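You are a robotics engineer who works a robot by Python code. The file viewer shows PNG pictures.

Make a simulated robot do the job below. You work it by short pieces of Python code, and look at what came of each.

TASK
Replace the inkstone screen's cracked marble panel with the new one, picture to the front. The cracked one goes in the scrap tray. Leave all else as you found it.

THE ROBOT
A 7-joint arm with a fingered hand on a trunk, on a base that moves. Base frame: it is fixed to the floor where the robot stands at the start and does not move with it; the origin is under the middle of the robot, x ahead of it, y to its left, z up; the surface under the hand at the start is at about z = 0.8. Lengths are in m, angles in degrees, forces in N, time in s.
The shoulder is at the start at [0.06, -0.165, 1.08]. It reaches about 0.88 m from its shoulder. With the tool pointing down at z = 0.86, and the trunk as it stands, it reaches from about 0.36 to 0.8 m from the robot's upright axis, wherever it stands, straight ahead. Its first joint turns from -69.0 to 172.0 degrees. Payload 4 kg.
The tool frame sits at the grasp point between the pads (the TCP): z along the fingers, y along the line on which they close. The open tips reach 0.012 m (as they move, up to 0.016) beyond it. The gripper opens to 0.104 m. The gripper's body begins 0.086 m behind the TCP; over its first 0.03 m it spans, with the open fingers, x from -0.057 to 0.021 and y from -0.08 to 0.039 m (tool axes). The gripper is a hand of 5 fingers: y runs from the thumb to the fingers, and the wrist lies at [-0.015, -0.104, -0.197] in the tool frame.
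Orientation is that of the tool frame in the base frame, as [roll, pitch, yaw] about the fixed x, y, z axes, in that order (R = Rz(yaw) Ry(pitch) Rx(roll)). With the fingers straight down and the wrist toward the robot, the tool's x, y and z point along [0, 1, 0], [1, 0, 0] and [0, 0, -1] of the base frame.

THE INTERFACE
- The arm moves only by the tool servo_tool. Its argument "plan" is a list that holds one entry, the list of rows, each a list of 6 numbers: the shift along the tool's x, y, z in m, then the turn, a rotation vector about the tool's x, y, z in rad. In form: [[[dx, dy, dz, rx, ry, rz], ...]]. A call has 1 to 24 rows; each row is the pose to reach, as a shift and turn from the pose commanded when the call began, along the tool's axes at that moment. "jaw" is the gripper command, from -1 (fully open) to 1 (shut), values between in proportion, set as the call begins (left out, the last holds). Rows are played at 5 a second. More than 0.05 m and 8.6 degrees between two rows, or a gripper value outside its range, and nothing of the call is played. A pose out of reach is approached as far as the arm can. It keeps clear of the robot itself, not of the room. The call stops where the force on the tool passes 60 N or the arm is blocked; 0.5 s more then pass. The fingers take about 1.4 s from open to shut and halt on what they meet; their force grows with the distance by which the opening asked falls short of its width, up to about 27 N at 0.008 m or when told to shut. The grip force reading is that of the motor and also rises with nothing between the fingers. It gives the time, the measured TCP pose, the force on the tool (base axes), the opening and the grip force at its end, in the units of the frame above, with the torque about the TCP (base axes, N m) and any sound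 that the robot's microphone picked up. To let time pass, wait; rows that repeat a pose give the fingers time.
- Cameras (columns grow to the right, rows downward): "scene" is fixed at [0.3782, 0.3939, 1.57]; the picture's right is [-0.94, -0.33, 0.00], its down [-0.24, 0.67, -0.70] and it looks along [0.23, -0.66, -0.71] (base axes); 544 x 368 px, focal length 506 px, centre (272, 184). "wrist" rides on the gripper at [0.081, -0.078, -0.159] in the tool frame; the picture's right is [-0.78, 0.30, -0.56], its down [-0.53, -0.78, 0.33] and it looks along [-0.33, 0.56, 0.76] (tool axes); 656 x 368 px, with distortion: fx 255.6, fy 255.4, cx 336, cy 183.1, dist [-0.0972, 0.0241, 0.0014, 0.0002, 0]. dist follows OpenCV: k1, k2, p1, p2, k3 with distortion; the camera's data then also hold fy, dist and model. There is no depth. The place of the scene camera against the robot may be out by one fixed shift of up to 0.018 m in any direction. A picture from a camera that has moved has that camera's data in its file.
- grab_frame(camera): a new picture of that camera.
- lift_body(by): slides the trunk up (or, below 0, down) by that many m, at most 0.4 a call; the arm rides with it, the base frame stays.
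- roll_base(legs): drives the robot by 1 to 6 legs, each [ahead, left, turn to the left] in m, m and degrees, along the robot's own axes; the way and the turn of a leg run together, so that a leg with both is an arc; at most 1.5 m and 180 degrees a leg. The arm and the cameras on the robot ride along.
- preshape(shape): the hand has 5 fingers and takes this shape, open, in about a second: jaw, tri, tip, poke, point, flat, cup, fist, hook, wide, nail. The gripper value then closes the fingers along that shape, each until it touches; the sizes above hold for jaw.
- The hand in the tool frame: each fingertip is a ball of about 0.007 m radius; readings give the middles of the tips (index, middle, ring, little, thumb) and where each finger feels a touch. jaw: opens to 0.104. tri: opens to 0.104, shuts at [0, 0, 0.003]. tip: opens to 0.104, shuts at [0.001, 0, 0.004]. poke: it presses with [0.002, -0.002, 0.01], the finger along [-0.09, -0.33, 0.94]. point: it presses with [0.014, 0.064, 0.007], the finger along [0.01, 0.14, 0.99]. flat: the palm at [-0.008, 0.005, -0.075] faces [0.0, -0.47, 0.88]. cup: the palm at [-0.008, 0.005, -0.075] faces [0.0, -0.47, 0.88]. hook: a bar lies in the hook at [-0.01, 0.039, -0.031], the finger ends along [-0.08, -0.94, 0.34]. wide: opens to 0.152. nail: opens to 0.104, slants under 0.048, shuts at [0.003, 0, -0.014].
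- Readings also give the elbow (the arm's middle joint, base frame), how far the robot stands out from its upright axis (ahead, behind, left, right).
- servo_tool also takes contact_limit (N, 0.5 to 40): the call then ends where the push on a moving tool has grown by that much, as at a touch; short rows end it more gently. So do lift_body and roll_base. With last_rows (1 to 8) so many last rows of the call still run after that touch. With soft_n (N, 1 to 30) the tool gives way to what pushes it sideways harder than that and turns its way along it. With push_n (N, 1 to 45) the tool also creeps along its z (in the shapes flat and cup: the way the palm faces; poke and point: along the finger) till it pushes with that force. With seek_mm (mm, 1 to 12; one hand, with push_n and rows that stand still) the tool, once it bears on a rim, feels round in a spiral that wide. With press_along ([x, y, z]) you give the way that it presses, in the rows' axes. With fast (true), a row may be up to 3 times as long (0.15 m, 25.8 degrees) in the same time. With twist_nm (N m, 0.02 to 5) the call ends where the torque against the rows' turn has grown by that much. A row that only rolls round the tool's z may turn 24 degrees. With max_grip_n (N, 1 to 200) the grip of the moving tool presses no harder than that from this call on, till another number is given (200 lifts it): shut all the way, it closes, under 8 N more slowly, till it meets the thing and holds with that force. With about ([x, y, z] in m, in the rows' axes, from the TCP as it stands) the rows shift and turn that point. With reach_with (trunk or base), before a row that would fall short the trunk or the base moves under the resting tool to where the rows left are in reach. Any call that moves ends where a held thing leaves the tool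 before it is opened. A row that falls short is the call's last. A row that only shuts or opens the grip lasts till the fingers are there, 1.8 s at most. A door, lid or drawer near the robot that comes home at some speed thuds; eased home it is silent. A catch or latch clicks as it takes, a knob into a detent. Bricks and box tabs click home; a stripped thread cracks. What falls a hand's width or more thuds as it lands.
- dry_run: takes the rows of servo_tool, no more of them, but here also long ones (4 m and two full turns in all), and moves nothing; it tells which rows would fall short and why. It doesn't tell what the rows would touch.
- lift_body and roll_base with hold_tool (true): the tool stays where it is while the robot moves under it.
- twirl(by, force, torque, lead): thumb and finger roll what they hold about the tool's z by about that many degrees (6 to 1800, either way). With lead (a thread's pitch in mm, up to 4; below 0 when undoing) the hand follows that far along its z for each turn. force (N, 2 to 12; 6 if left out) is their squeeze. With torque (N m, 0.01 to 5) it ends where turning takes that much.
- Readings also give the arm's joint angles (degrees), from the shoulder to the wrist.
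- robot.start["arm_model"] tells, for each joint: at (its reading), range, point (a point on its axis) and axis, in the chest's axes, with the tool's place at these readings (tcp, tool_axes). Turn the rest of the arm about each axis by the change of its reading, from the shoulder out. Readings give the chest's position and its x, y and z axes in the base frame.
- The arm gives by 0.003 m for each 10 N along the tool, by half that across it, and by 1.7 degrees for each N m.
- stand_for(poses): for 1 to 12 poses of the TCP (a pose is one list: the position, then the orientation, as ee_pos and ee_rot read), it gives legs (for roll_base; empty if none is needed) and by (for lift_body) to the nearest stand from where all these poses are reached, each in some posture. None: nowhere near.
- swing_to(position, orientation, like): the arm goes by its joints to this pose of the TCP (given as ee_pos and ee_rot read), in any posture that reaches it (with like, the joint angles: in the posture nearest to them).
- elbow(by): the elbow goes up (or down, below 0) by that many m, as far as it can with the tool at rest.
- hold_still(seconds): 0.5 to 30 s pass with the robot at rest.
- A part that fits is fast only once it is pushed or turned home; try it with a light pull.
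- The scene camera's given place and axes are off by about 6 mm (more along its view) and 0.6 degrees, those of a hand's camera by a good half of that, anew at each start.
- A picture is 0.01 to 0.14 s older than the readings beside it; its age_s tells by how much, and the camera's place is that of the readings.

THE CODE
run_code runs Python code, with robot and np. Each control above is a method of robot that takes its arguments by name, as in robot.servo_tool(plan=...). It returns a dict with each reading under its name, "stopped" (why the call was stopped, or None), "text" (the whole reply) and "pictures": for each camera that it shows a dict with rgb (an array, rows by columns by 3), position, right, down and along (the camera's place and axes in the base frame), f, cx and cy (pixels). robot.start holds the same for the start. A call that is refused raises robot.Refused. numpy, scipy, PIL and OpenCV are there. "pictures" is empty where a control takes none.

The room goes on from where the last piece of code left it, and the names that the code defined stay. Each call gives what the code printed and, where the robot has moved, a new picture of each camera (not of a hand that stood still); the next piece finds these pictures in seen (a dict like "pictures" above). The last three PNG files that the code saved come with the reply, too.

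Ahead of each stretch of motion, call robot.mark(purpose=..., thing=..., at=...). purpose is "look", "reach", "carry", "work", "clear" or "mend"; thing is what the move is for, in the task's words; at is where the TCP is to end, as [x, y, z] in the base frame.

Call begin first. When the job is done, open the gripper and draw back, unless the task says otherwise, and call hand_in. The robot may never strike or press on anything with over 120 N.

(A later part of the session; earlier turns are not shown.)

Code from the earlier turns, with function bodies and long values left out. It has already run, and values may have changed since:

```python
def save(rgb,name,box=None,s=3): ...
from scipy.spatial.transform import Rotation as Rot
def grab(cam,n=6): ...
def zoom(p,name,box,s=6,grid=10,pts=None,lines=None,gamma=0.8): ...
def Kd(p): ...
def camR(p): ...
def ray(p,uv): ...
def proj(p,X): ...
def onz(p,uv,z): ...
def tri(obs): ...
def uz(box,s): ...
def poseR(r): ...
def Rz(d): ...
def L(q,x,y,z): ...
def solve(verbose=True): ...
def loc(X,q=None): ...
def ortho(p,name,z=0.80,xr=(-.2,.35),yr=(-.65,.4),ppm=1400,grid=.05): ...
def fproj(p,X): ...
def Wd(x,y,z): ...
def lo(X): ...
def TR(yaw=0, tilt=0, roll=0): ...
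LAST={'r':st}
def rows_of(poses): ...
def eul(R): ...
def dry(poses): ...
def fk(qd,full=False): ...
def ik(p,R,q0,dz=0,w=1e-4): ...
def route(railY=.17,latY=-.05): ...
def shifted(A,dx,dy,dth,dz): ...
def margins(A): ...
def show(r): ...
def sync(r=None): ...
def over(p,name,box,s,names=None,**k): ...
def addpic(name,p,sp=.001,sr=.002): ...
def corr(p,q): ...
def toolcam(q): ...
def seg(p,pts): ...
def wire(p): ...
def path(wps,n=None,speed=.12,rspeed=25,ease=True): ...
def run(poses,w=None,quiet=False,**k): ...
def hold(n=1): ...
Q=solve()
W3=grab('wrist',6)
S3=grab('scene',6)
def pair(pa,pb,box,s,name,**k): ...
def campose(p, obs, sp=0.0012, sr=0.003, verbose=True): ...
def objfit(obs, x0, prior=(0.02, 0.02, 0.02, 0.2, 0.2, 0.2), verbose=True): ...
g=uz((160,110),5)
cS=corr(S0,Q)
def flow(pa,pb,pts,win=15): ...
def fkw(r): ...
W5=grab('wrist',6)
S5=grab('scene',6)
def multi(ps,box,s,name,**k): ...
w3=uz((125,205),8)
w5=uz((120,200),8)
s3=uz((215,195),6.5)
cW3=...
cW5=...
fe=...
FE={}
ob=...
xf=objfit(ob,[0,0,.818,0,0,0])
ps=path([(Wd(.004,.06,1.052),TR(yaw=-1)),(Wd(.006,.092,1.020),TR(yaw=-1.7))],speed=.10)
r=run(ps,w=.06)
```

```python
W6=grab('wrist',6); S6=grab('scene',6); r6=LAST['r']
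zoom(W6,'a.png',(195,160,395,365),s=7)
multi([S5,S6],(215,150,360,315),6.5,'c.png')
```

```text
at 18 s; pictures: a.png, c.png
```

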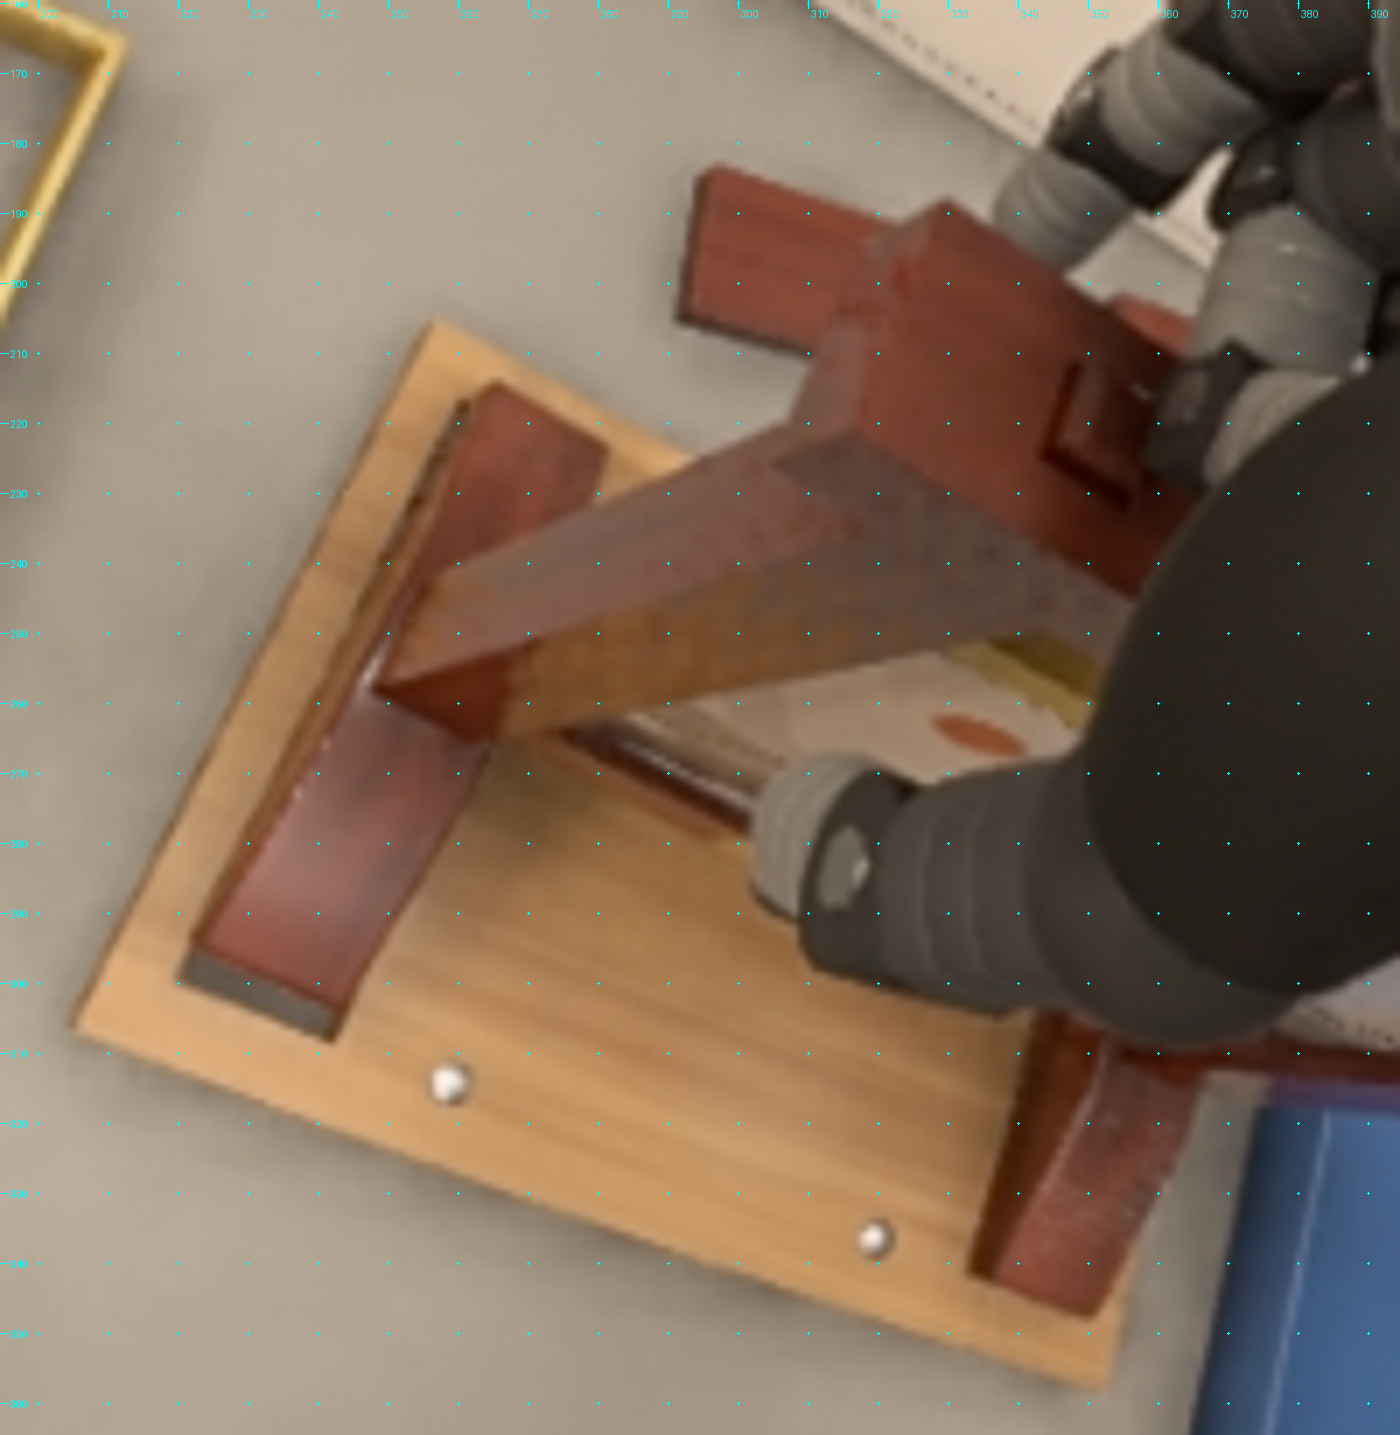

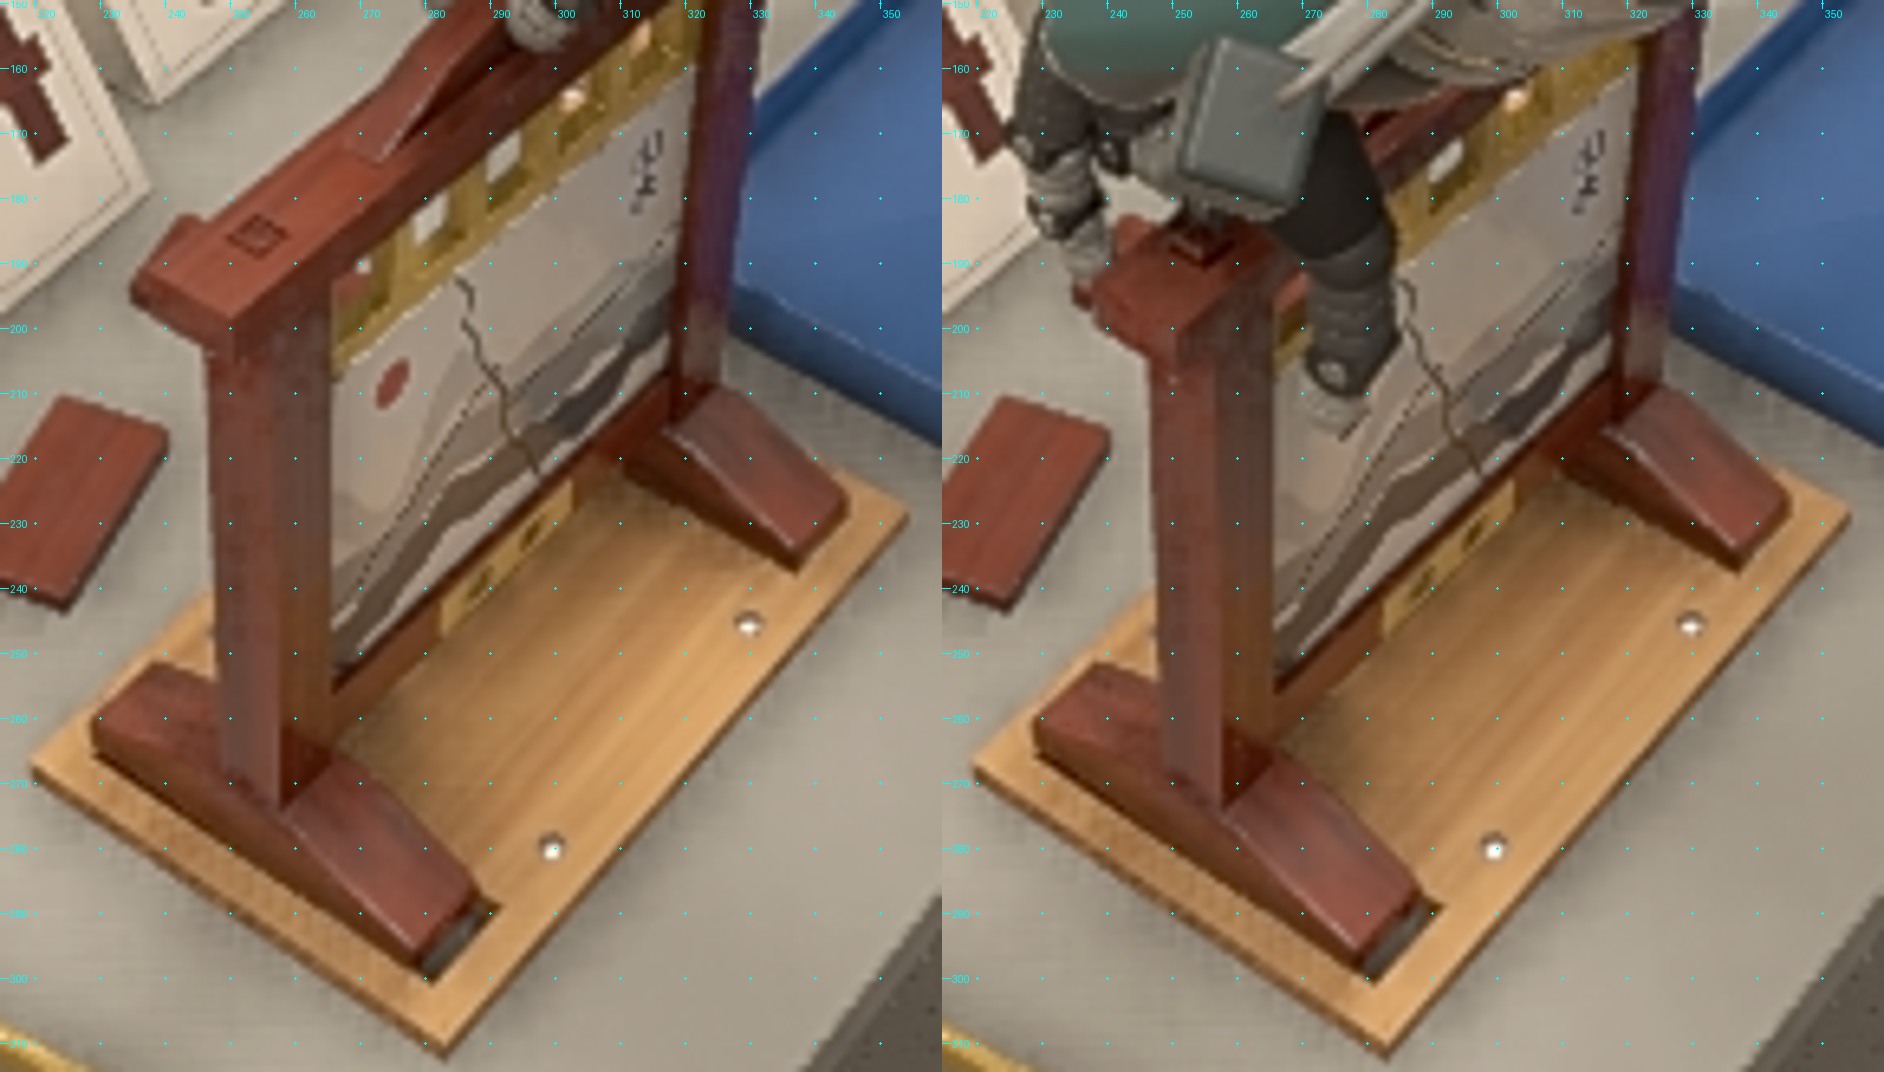

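```python
r=run(hold(3),w=0,max_grip_n=14)
W7=grab('wrist',6); S7=grab('scene',6); r7=LAST['r']
zoom(W7,'a.png',(195,160,395,365),s=7)
```

```text
t 21.4 stopped: None | loc [0.0056 0.0929 1.0177] rot [-0.3   0.2  -1.52] | F [ 1.2 -0.8 -0.1] T [-0.028 -0.041 -0.05 ] | w 0.0162 g 14.0
     mean force: [0.9, -0.44, 0.43]
     fingertips: [[0.0009, 0.0151, 0.0041], [-0.0084, -0.0028, -0.056], [-0.0253, -0.0059, -0.0637], [-0.0354, -0.0071, -0.0696], [-0.0004, -0.0165, 0.0031]]
     touch: [[0.0002, 0.0106, 0.0041], -, -, -, [0.0014, -0.0113, 0.0014]]
     joint angles: [-25.1, 135.2, 24.6, 105.0, 92.9, -53.2, 65.7]
     joints allow a turn about the tool's z of: [90.0, -150.0]
     chest position: [0.0034, 0.197, 1.0811]
     cmd [0.006 0.092 1.02 ]
at 21 s; pictures: scene, wrist, a.png
```

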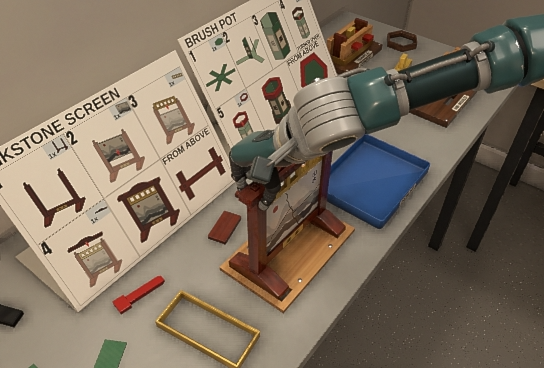

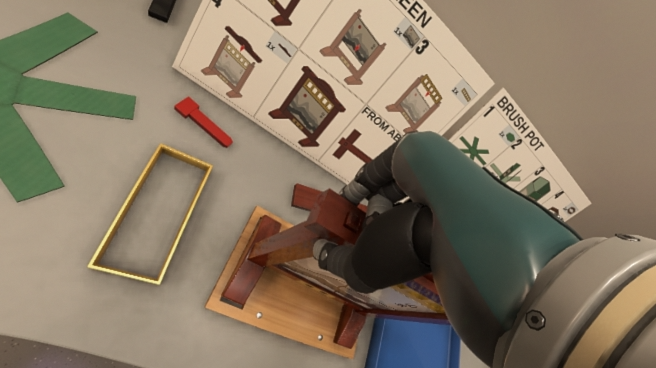

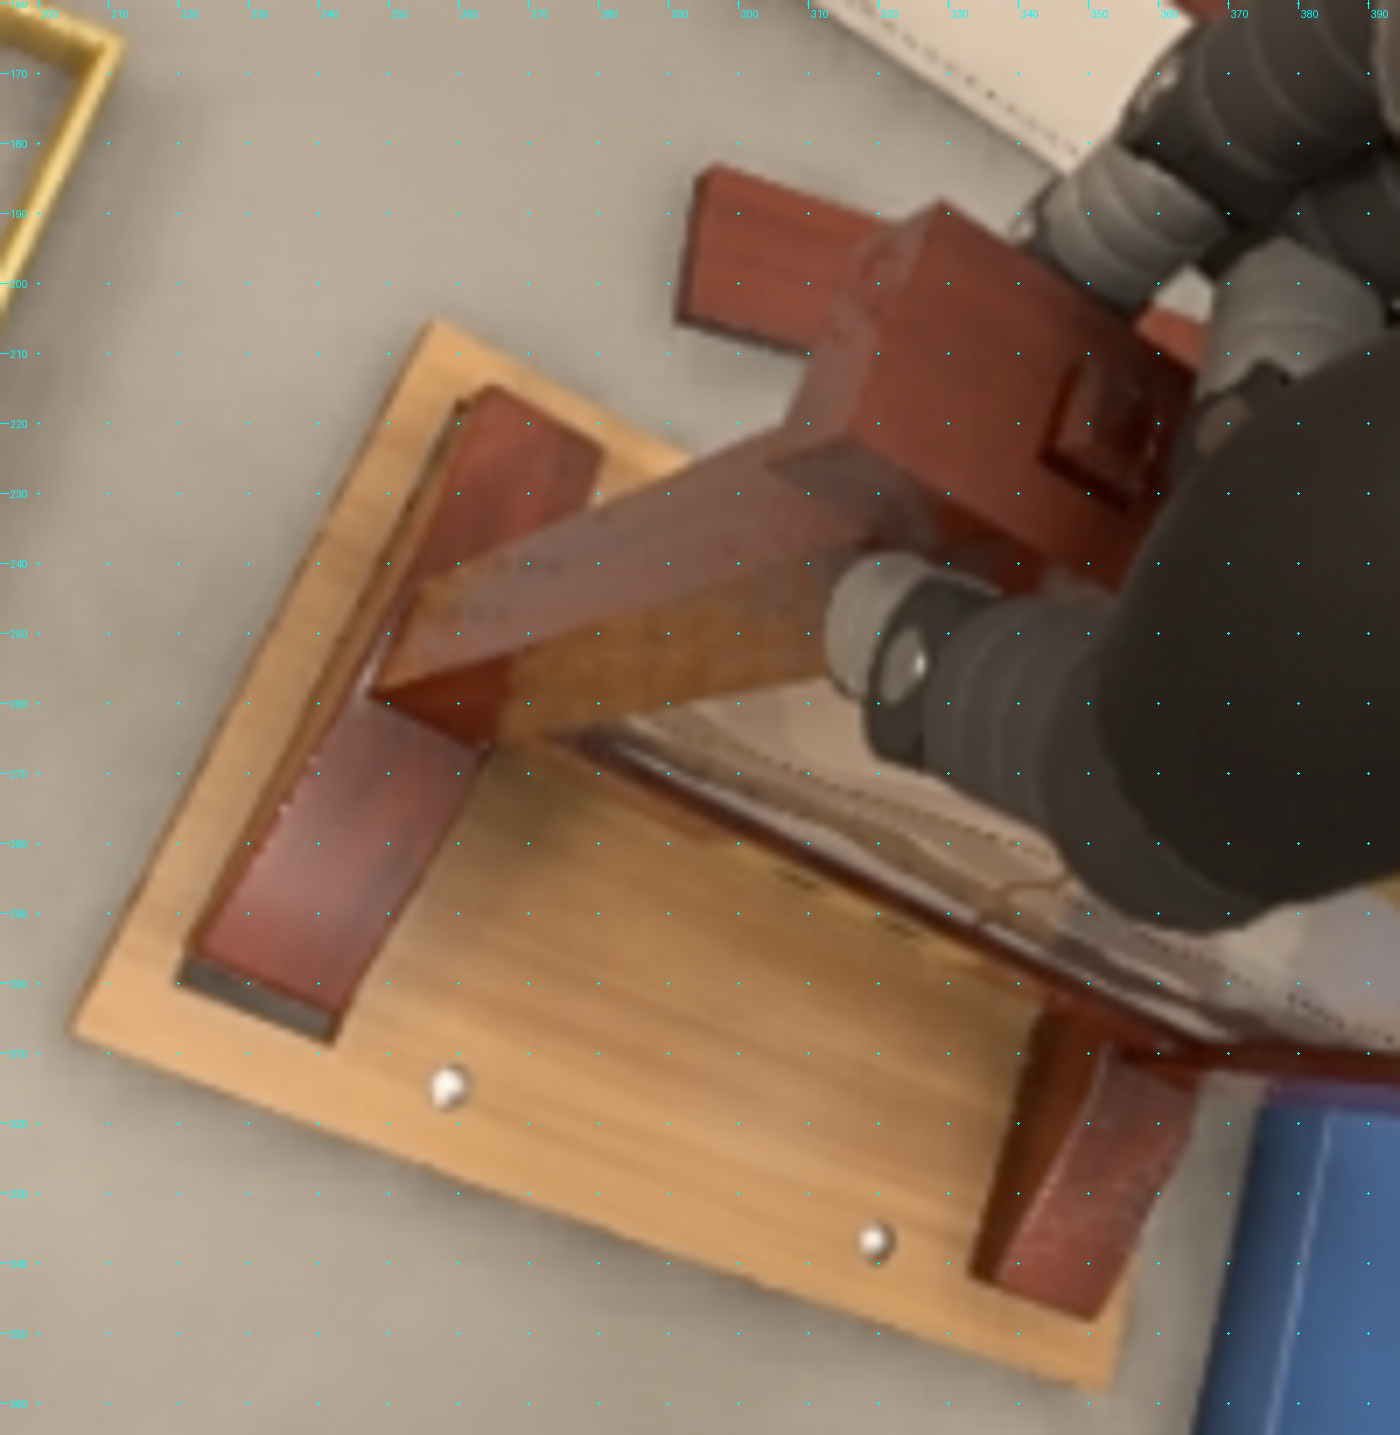

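```python
ps=path([(Wd(.0025,.0915,1.0205),TR(yaw=-.3))],n=4)
r=run(ps+[ps[-1]]*2)
W8=grab('wrist',6); S8=grab('scene',6); r8=LAST['r']
zoom(W8,'a.png',(195,160,395,365),s=7)
multi([S3,S8],(215,150,360,315),6.5,'c.png')
```

```text
t 23.6 stopped: None | loc [0.0026 0.0904 1.0189] rot [-0.1   0.4  -0.52] | F [ 0.6  0.6 -1.1] T [ 0.    -0.032  0.02 ] | w 0.0157 g 14.0
     mean force: [0.67, 0.65, -0.26]
     fingertips: [[0.0009, 0.0151, 0.0041], [-0.0091, -0.0024, -0.0575], [-0.0252, -0.0055, -0.0654], [-0.037, -0.0052, -0.0705], [0.0012, -0.017, 0.0036]]
     touch: [[0.0007, 0.0109, 0.0037], -, -, -, [0.0015, -0.0116, 0.0036]]
     joint angles: [-24.5, 134.4, 24.6, 105.4, 93.3, -53.2, 64.0]
     joints allow a turn about the tool's z of: [90.0, -140.0]
     chest position: [0.0035, 0.197, 1.0811]
     cmd [0.0025 0.0915 1.0205]
at 24 s; pictures: scene, wrist, a.png, c.png
```

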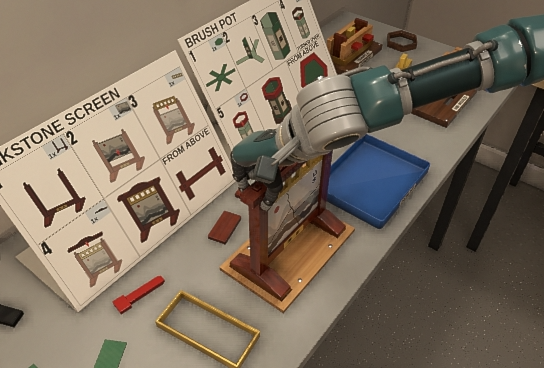

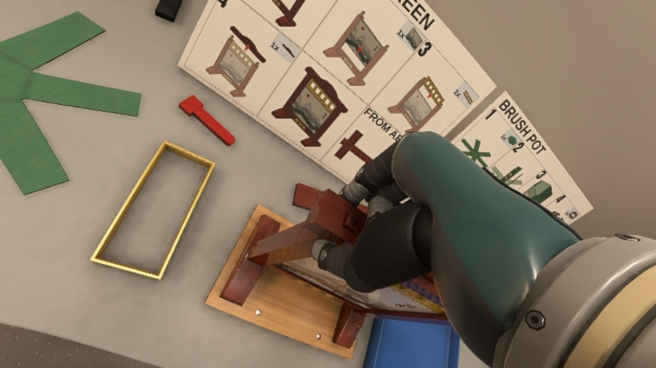

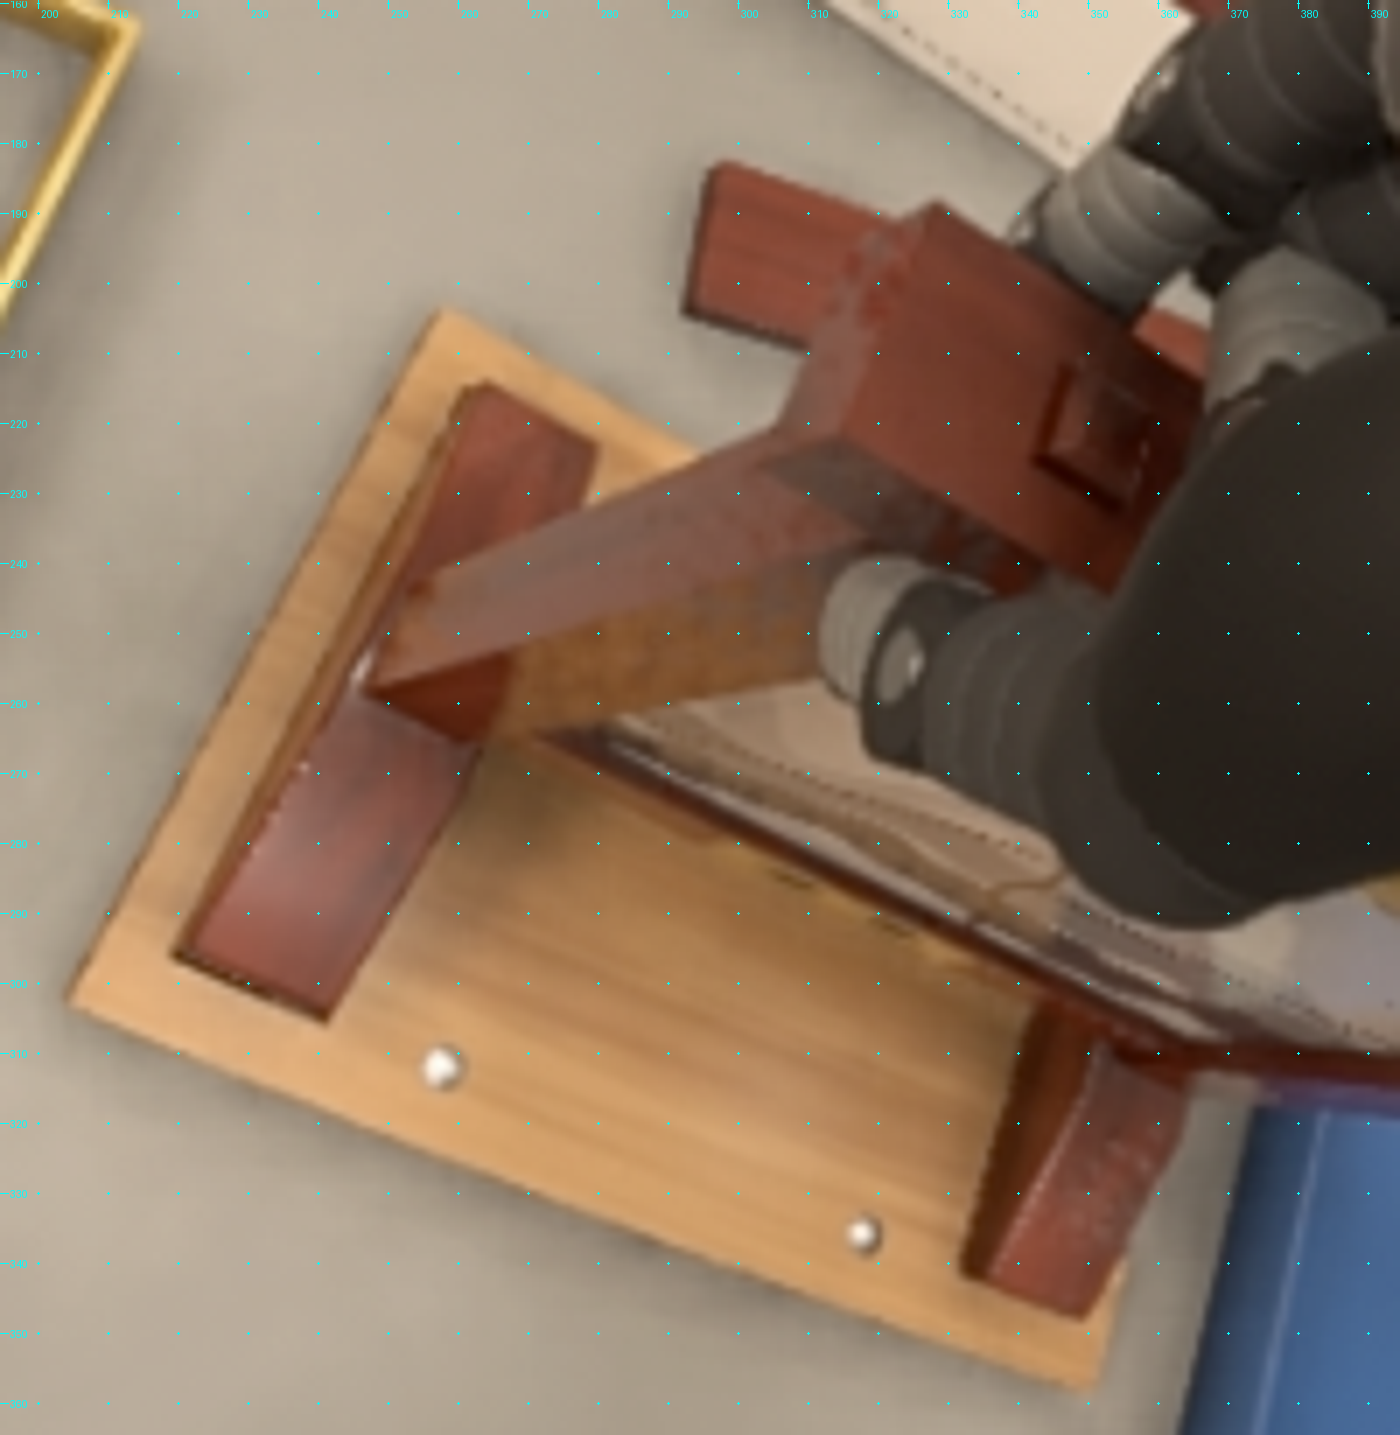

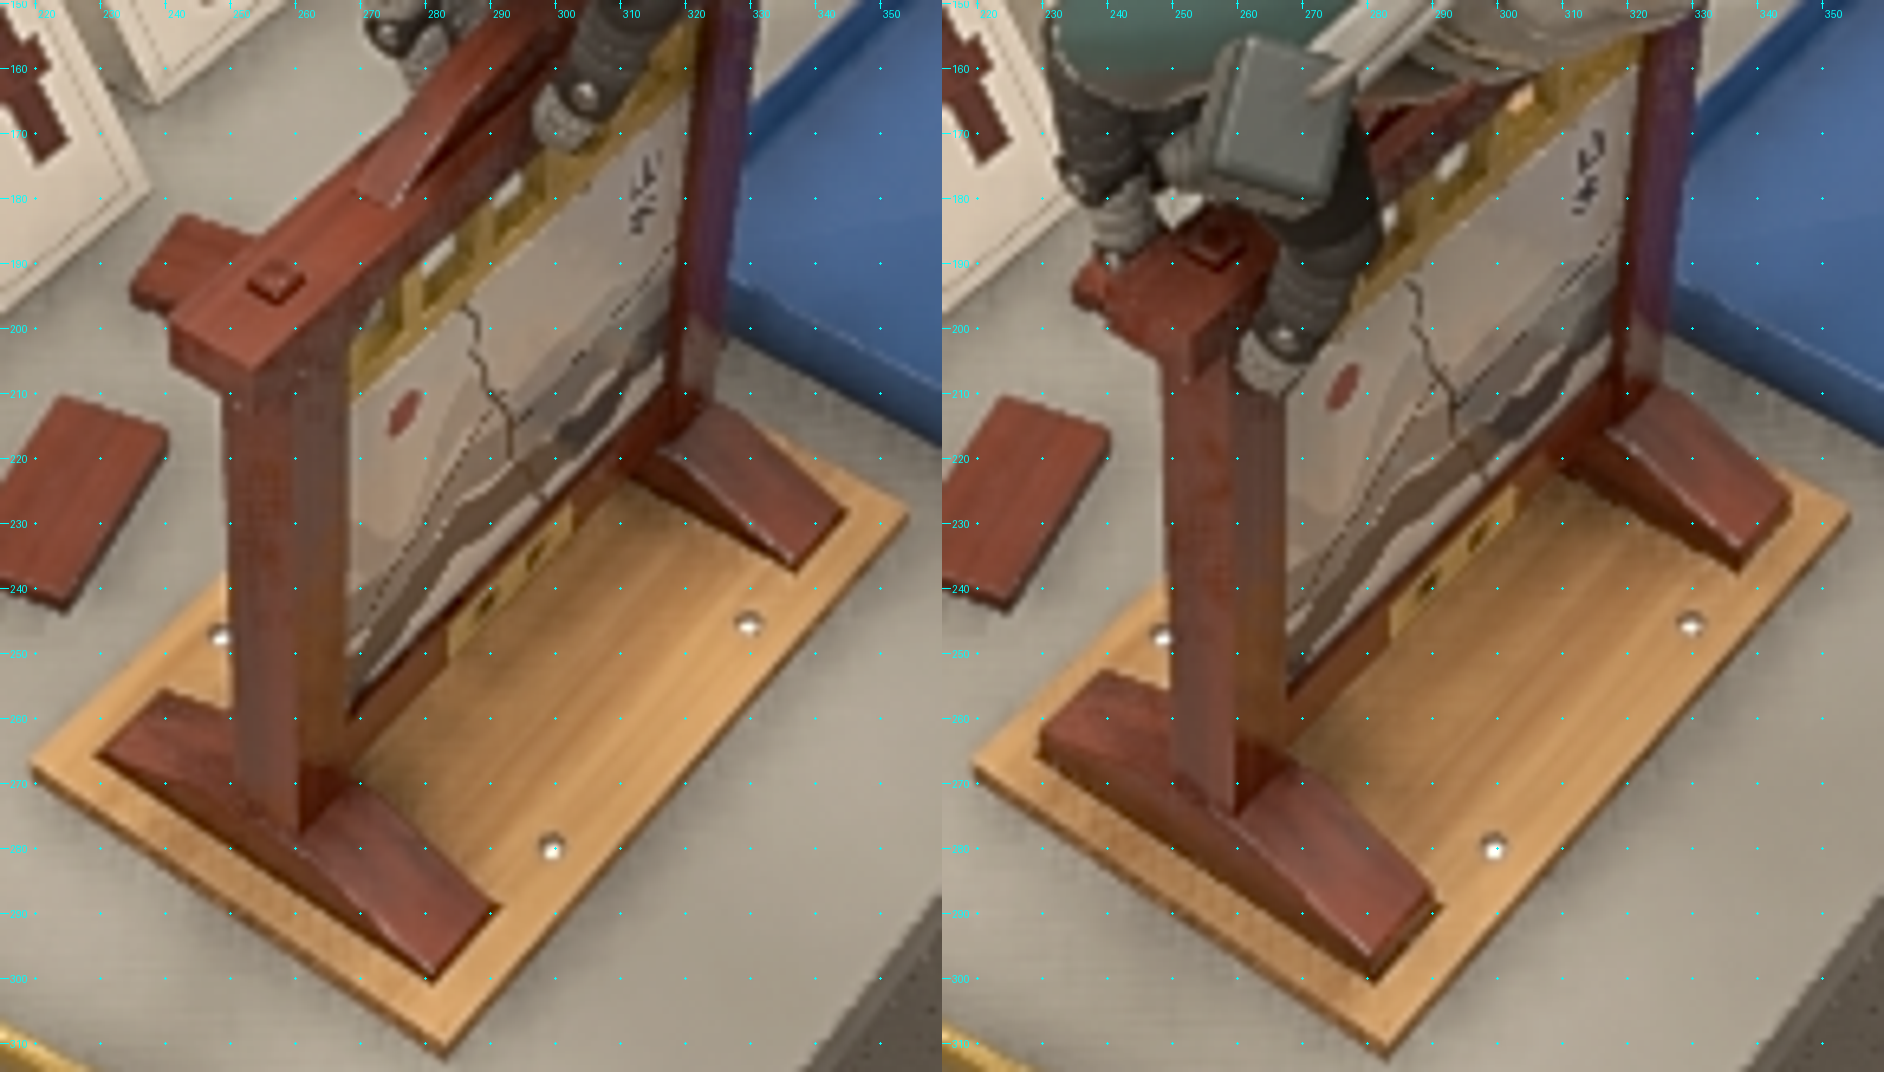

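```python
w8=uz((195,160),7); s8=uz((215,150),6.5)
cW8=campose(W8,[('screwL',w8(441,1067)),('screwR',w8(862,1234)),('boardFL',w8(67,1000)),('boardFR',w8(1095,1390)),('boardBL',w8(445,308))])
o8={'tLo':((186,948),(430,955)),'tLi':((324,1010),(491,887)),'tRi':((985,1280),(799,549)),'tRo':((1084,1319),(850,496)),'c1':((794,879),(486,586)),'c2':((897,928),(535,539)),'pL':((366,692),(295,816)),'sun':(None,(400,387))}
ob=[]
for k,(A_,B_) in o8.items():
    X=L(Q,*FE[k]); m0=FE[k]-[0,0,.81]
    if A_: ob.append((cW8,m0,np.array(w8(*A_)),.5))
    ob.append((cS,m0,np.array(s8(*B_))+proj(cS,X)[0]-s3(*fe[k][2]),.4))
for B3,B8,A8 in [((102,456),(98,727),(485,382)),((163,398),(162,668),(598,444))]:
    m=loc(onz(cS,s3(*B3),.812)); ob.append((cS,m-[0,0,.81],s8(*B8),.4)); print(loc(tri([(cS,s8(*B8)),(cW8,w8(*A8))])[0]))
xf=objfit(ob,[0,0,.818,0,0,0])
for nm,m in dict(LF=(-.058,.09,0),LB=(.058,.09,0),RF=(-.058,-.09,0),RB=(.058,-.09,0),tenL=(0,.0936,.224),tenR=(0,-.0936,.224)).items():
    print(nm,(xf[:3]-[0,0,.81]+Rot.from_rotvec(xf[3:]).as_matrix()@m-m).round(4))
zoom(W8,'a.png',(210,205,290,315),s=12,grid=0,gamma=.6)
zoom(W8,'b.png',(320,290,380,362),s=14,grid=0,gamma=.6)
multi([S3,S8],(300,200,355,245),16,'c.png',grid=0,gamma=.6)
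```

```text
cam shift [-0.001  -0.0008 -0.0003 -0.0003  0.0021  0.    ] res [ 0.3  0.   0.4  0.1  0.3  0.1 -0.6  0.1 -0.4 -0.1]
[0.0571 0.1051 0.8283]
[0.0577 0.0777 0.8268]
pos [-0.0013  0.0016  0.8209] ± [0.0003 0.0004 0.0007] rot [ 0.15  0.25 -0.68] ± [0.21 0.28 0.13] 
 res [ 0.3  0.1 -0.4  0.7  1.  -0.9 -1.3  0.8  0.8  0.6  0.7  0.   0.3 -0.5 -0.4 -0.2 -0.4  0.   0.3  0.1 -1.7  0.2  0.8 -0.9 -0.8  0.1  1.1 -1.1  0.3
 -0.7  0.1  0.2 -0.5  0.8]
LF [-0.0002  0.0023  0.0114]
LB [-0.0002  0.0009  0.0109]
RF [-0.0023  0.0023  0.011 ]
RB [-0.0023  0.0009  0.0104]
tenL [0.0008 0.001  0.0112]
tenR [-0.0014  0.001   0.0107]
at 24 s; pictures: a.png, b.png, c.png
```

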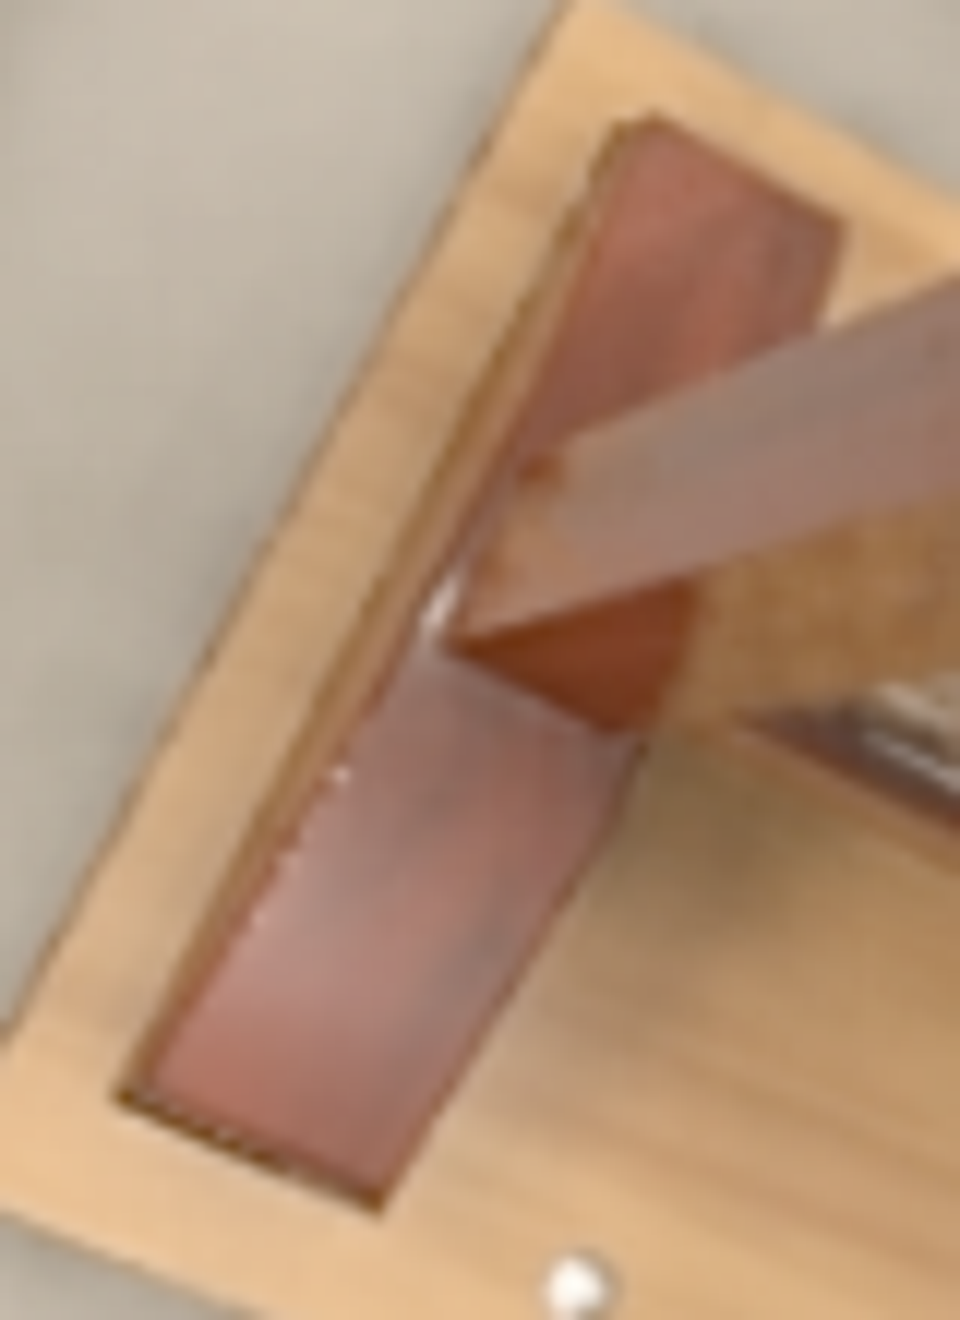

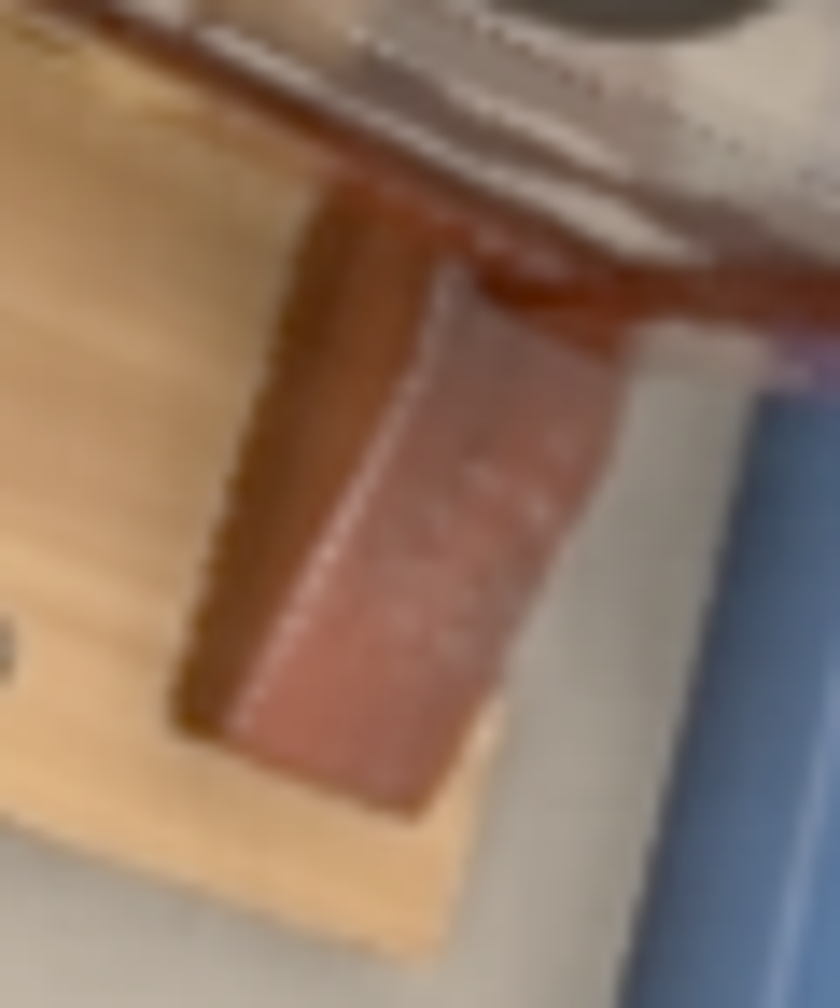

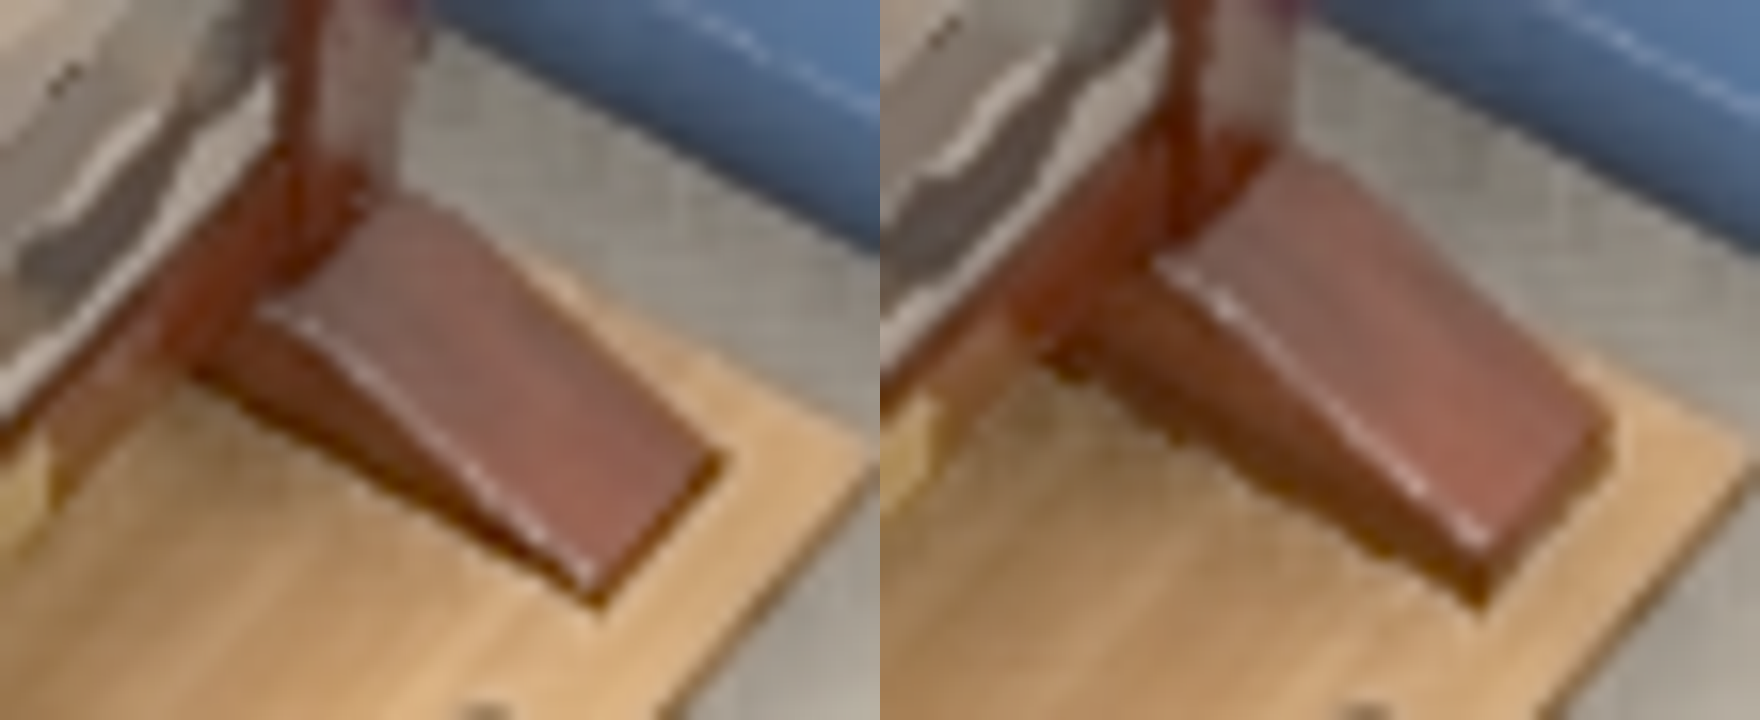

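```python
ps=path([(Wd(.0025,.0897,1.0200),TR(yaw=1.4))],n=5)
r=run(ps+[ps[-1]]*2)
W9=grab('wrist',6); S9=grab('scene',6); r9=LAST['r']
zoom(W9,'a.png',(195,160,395,365),s=7)
multi([S3,S9],(215,150,360,315),6.5,'c.png')
FP=[s8(*v[1]) for v in o8.values()]+[s8(98,727)]
print(flow(S8,S9,FP,9).round(2))
```

```text
t 25.1 stopped: None | loc [0.0019 0.0896 1.0189] rot [-0.3   0.4   1.38] | F [ 1.1  0.4 -0.7] T [ 0.006  0.013 -0.02 ] | w 0.0156 g 14.3
     mean force: [1.08, 0.79, -0.56]
     fingertips: [[0.0009, 0.0151, 0.0041], [-0.0091, -0.0024, -0.0575], [-0.0252, -0.0055, -0.0654], [-0.037, -0.0052, -0.0705], [0.0004, -0.0158, 0.0027]]
     touch: [[0.0011, 0.0105, 0.0042], -, -, -, [0.0007, -0.0112, 0.003]]
     joint angles: [-24.4, 133.4, 24.7, 105.5, 93.4, -52.7, 61.7]
     joints allow a turn about the tool's z of: [90.0, -140.0]
     chest position: [0.0042, 0.1977, 1.0807]
     cmd [0.0025 0.0897 1.02  ]
[[ 2.57  0.42]
 [ 2.43 -1.17]
 [ 0.81 -0.13]
 [ 1.08 -0.41]
 [ 1.96  0.38]
 [ 1.64  0.31]
 [ 3.22  0.7 ]
 [ 0.91 -0.08]
 [ 0.77  2.17]]
at 25 s; pictures: scene, wrist, a.png, c.png
```

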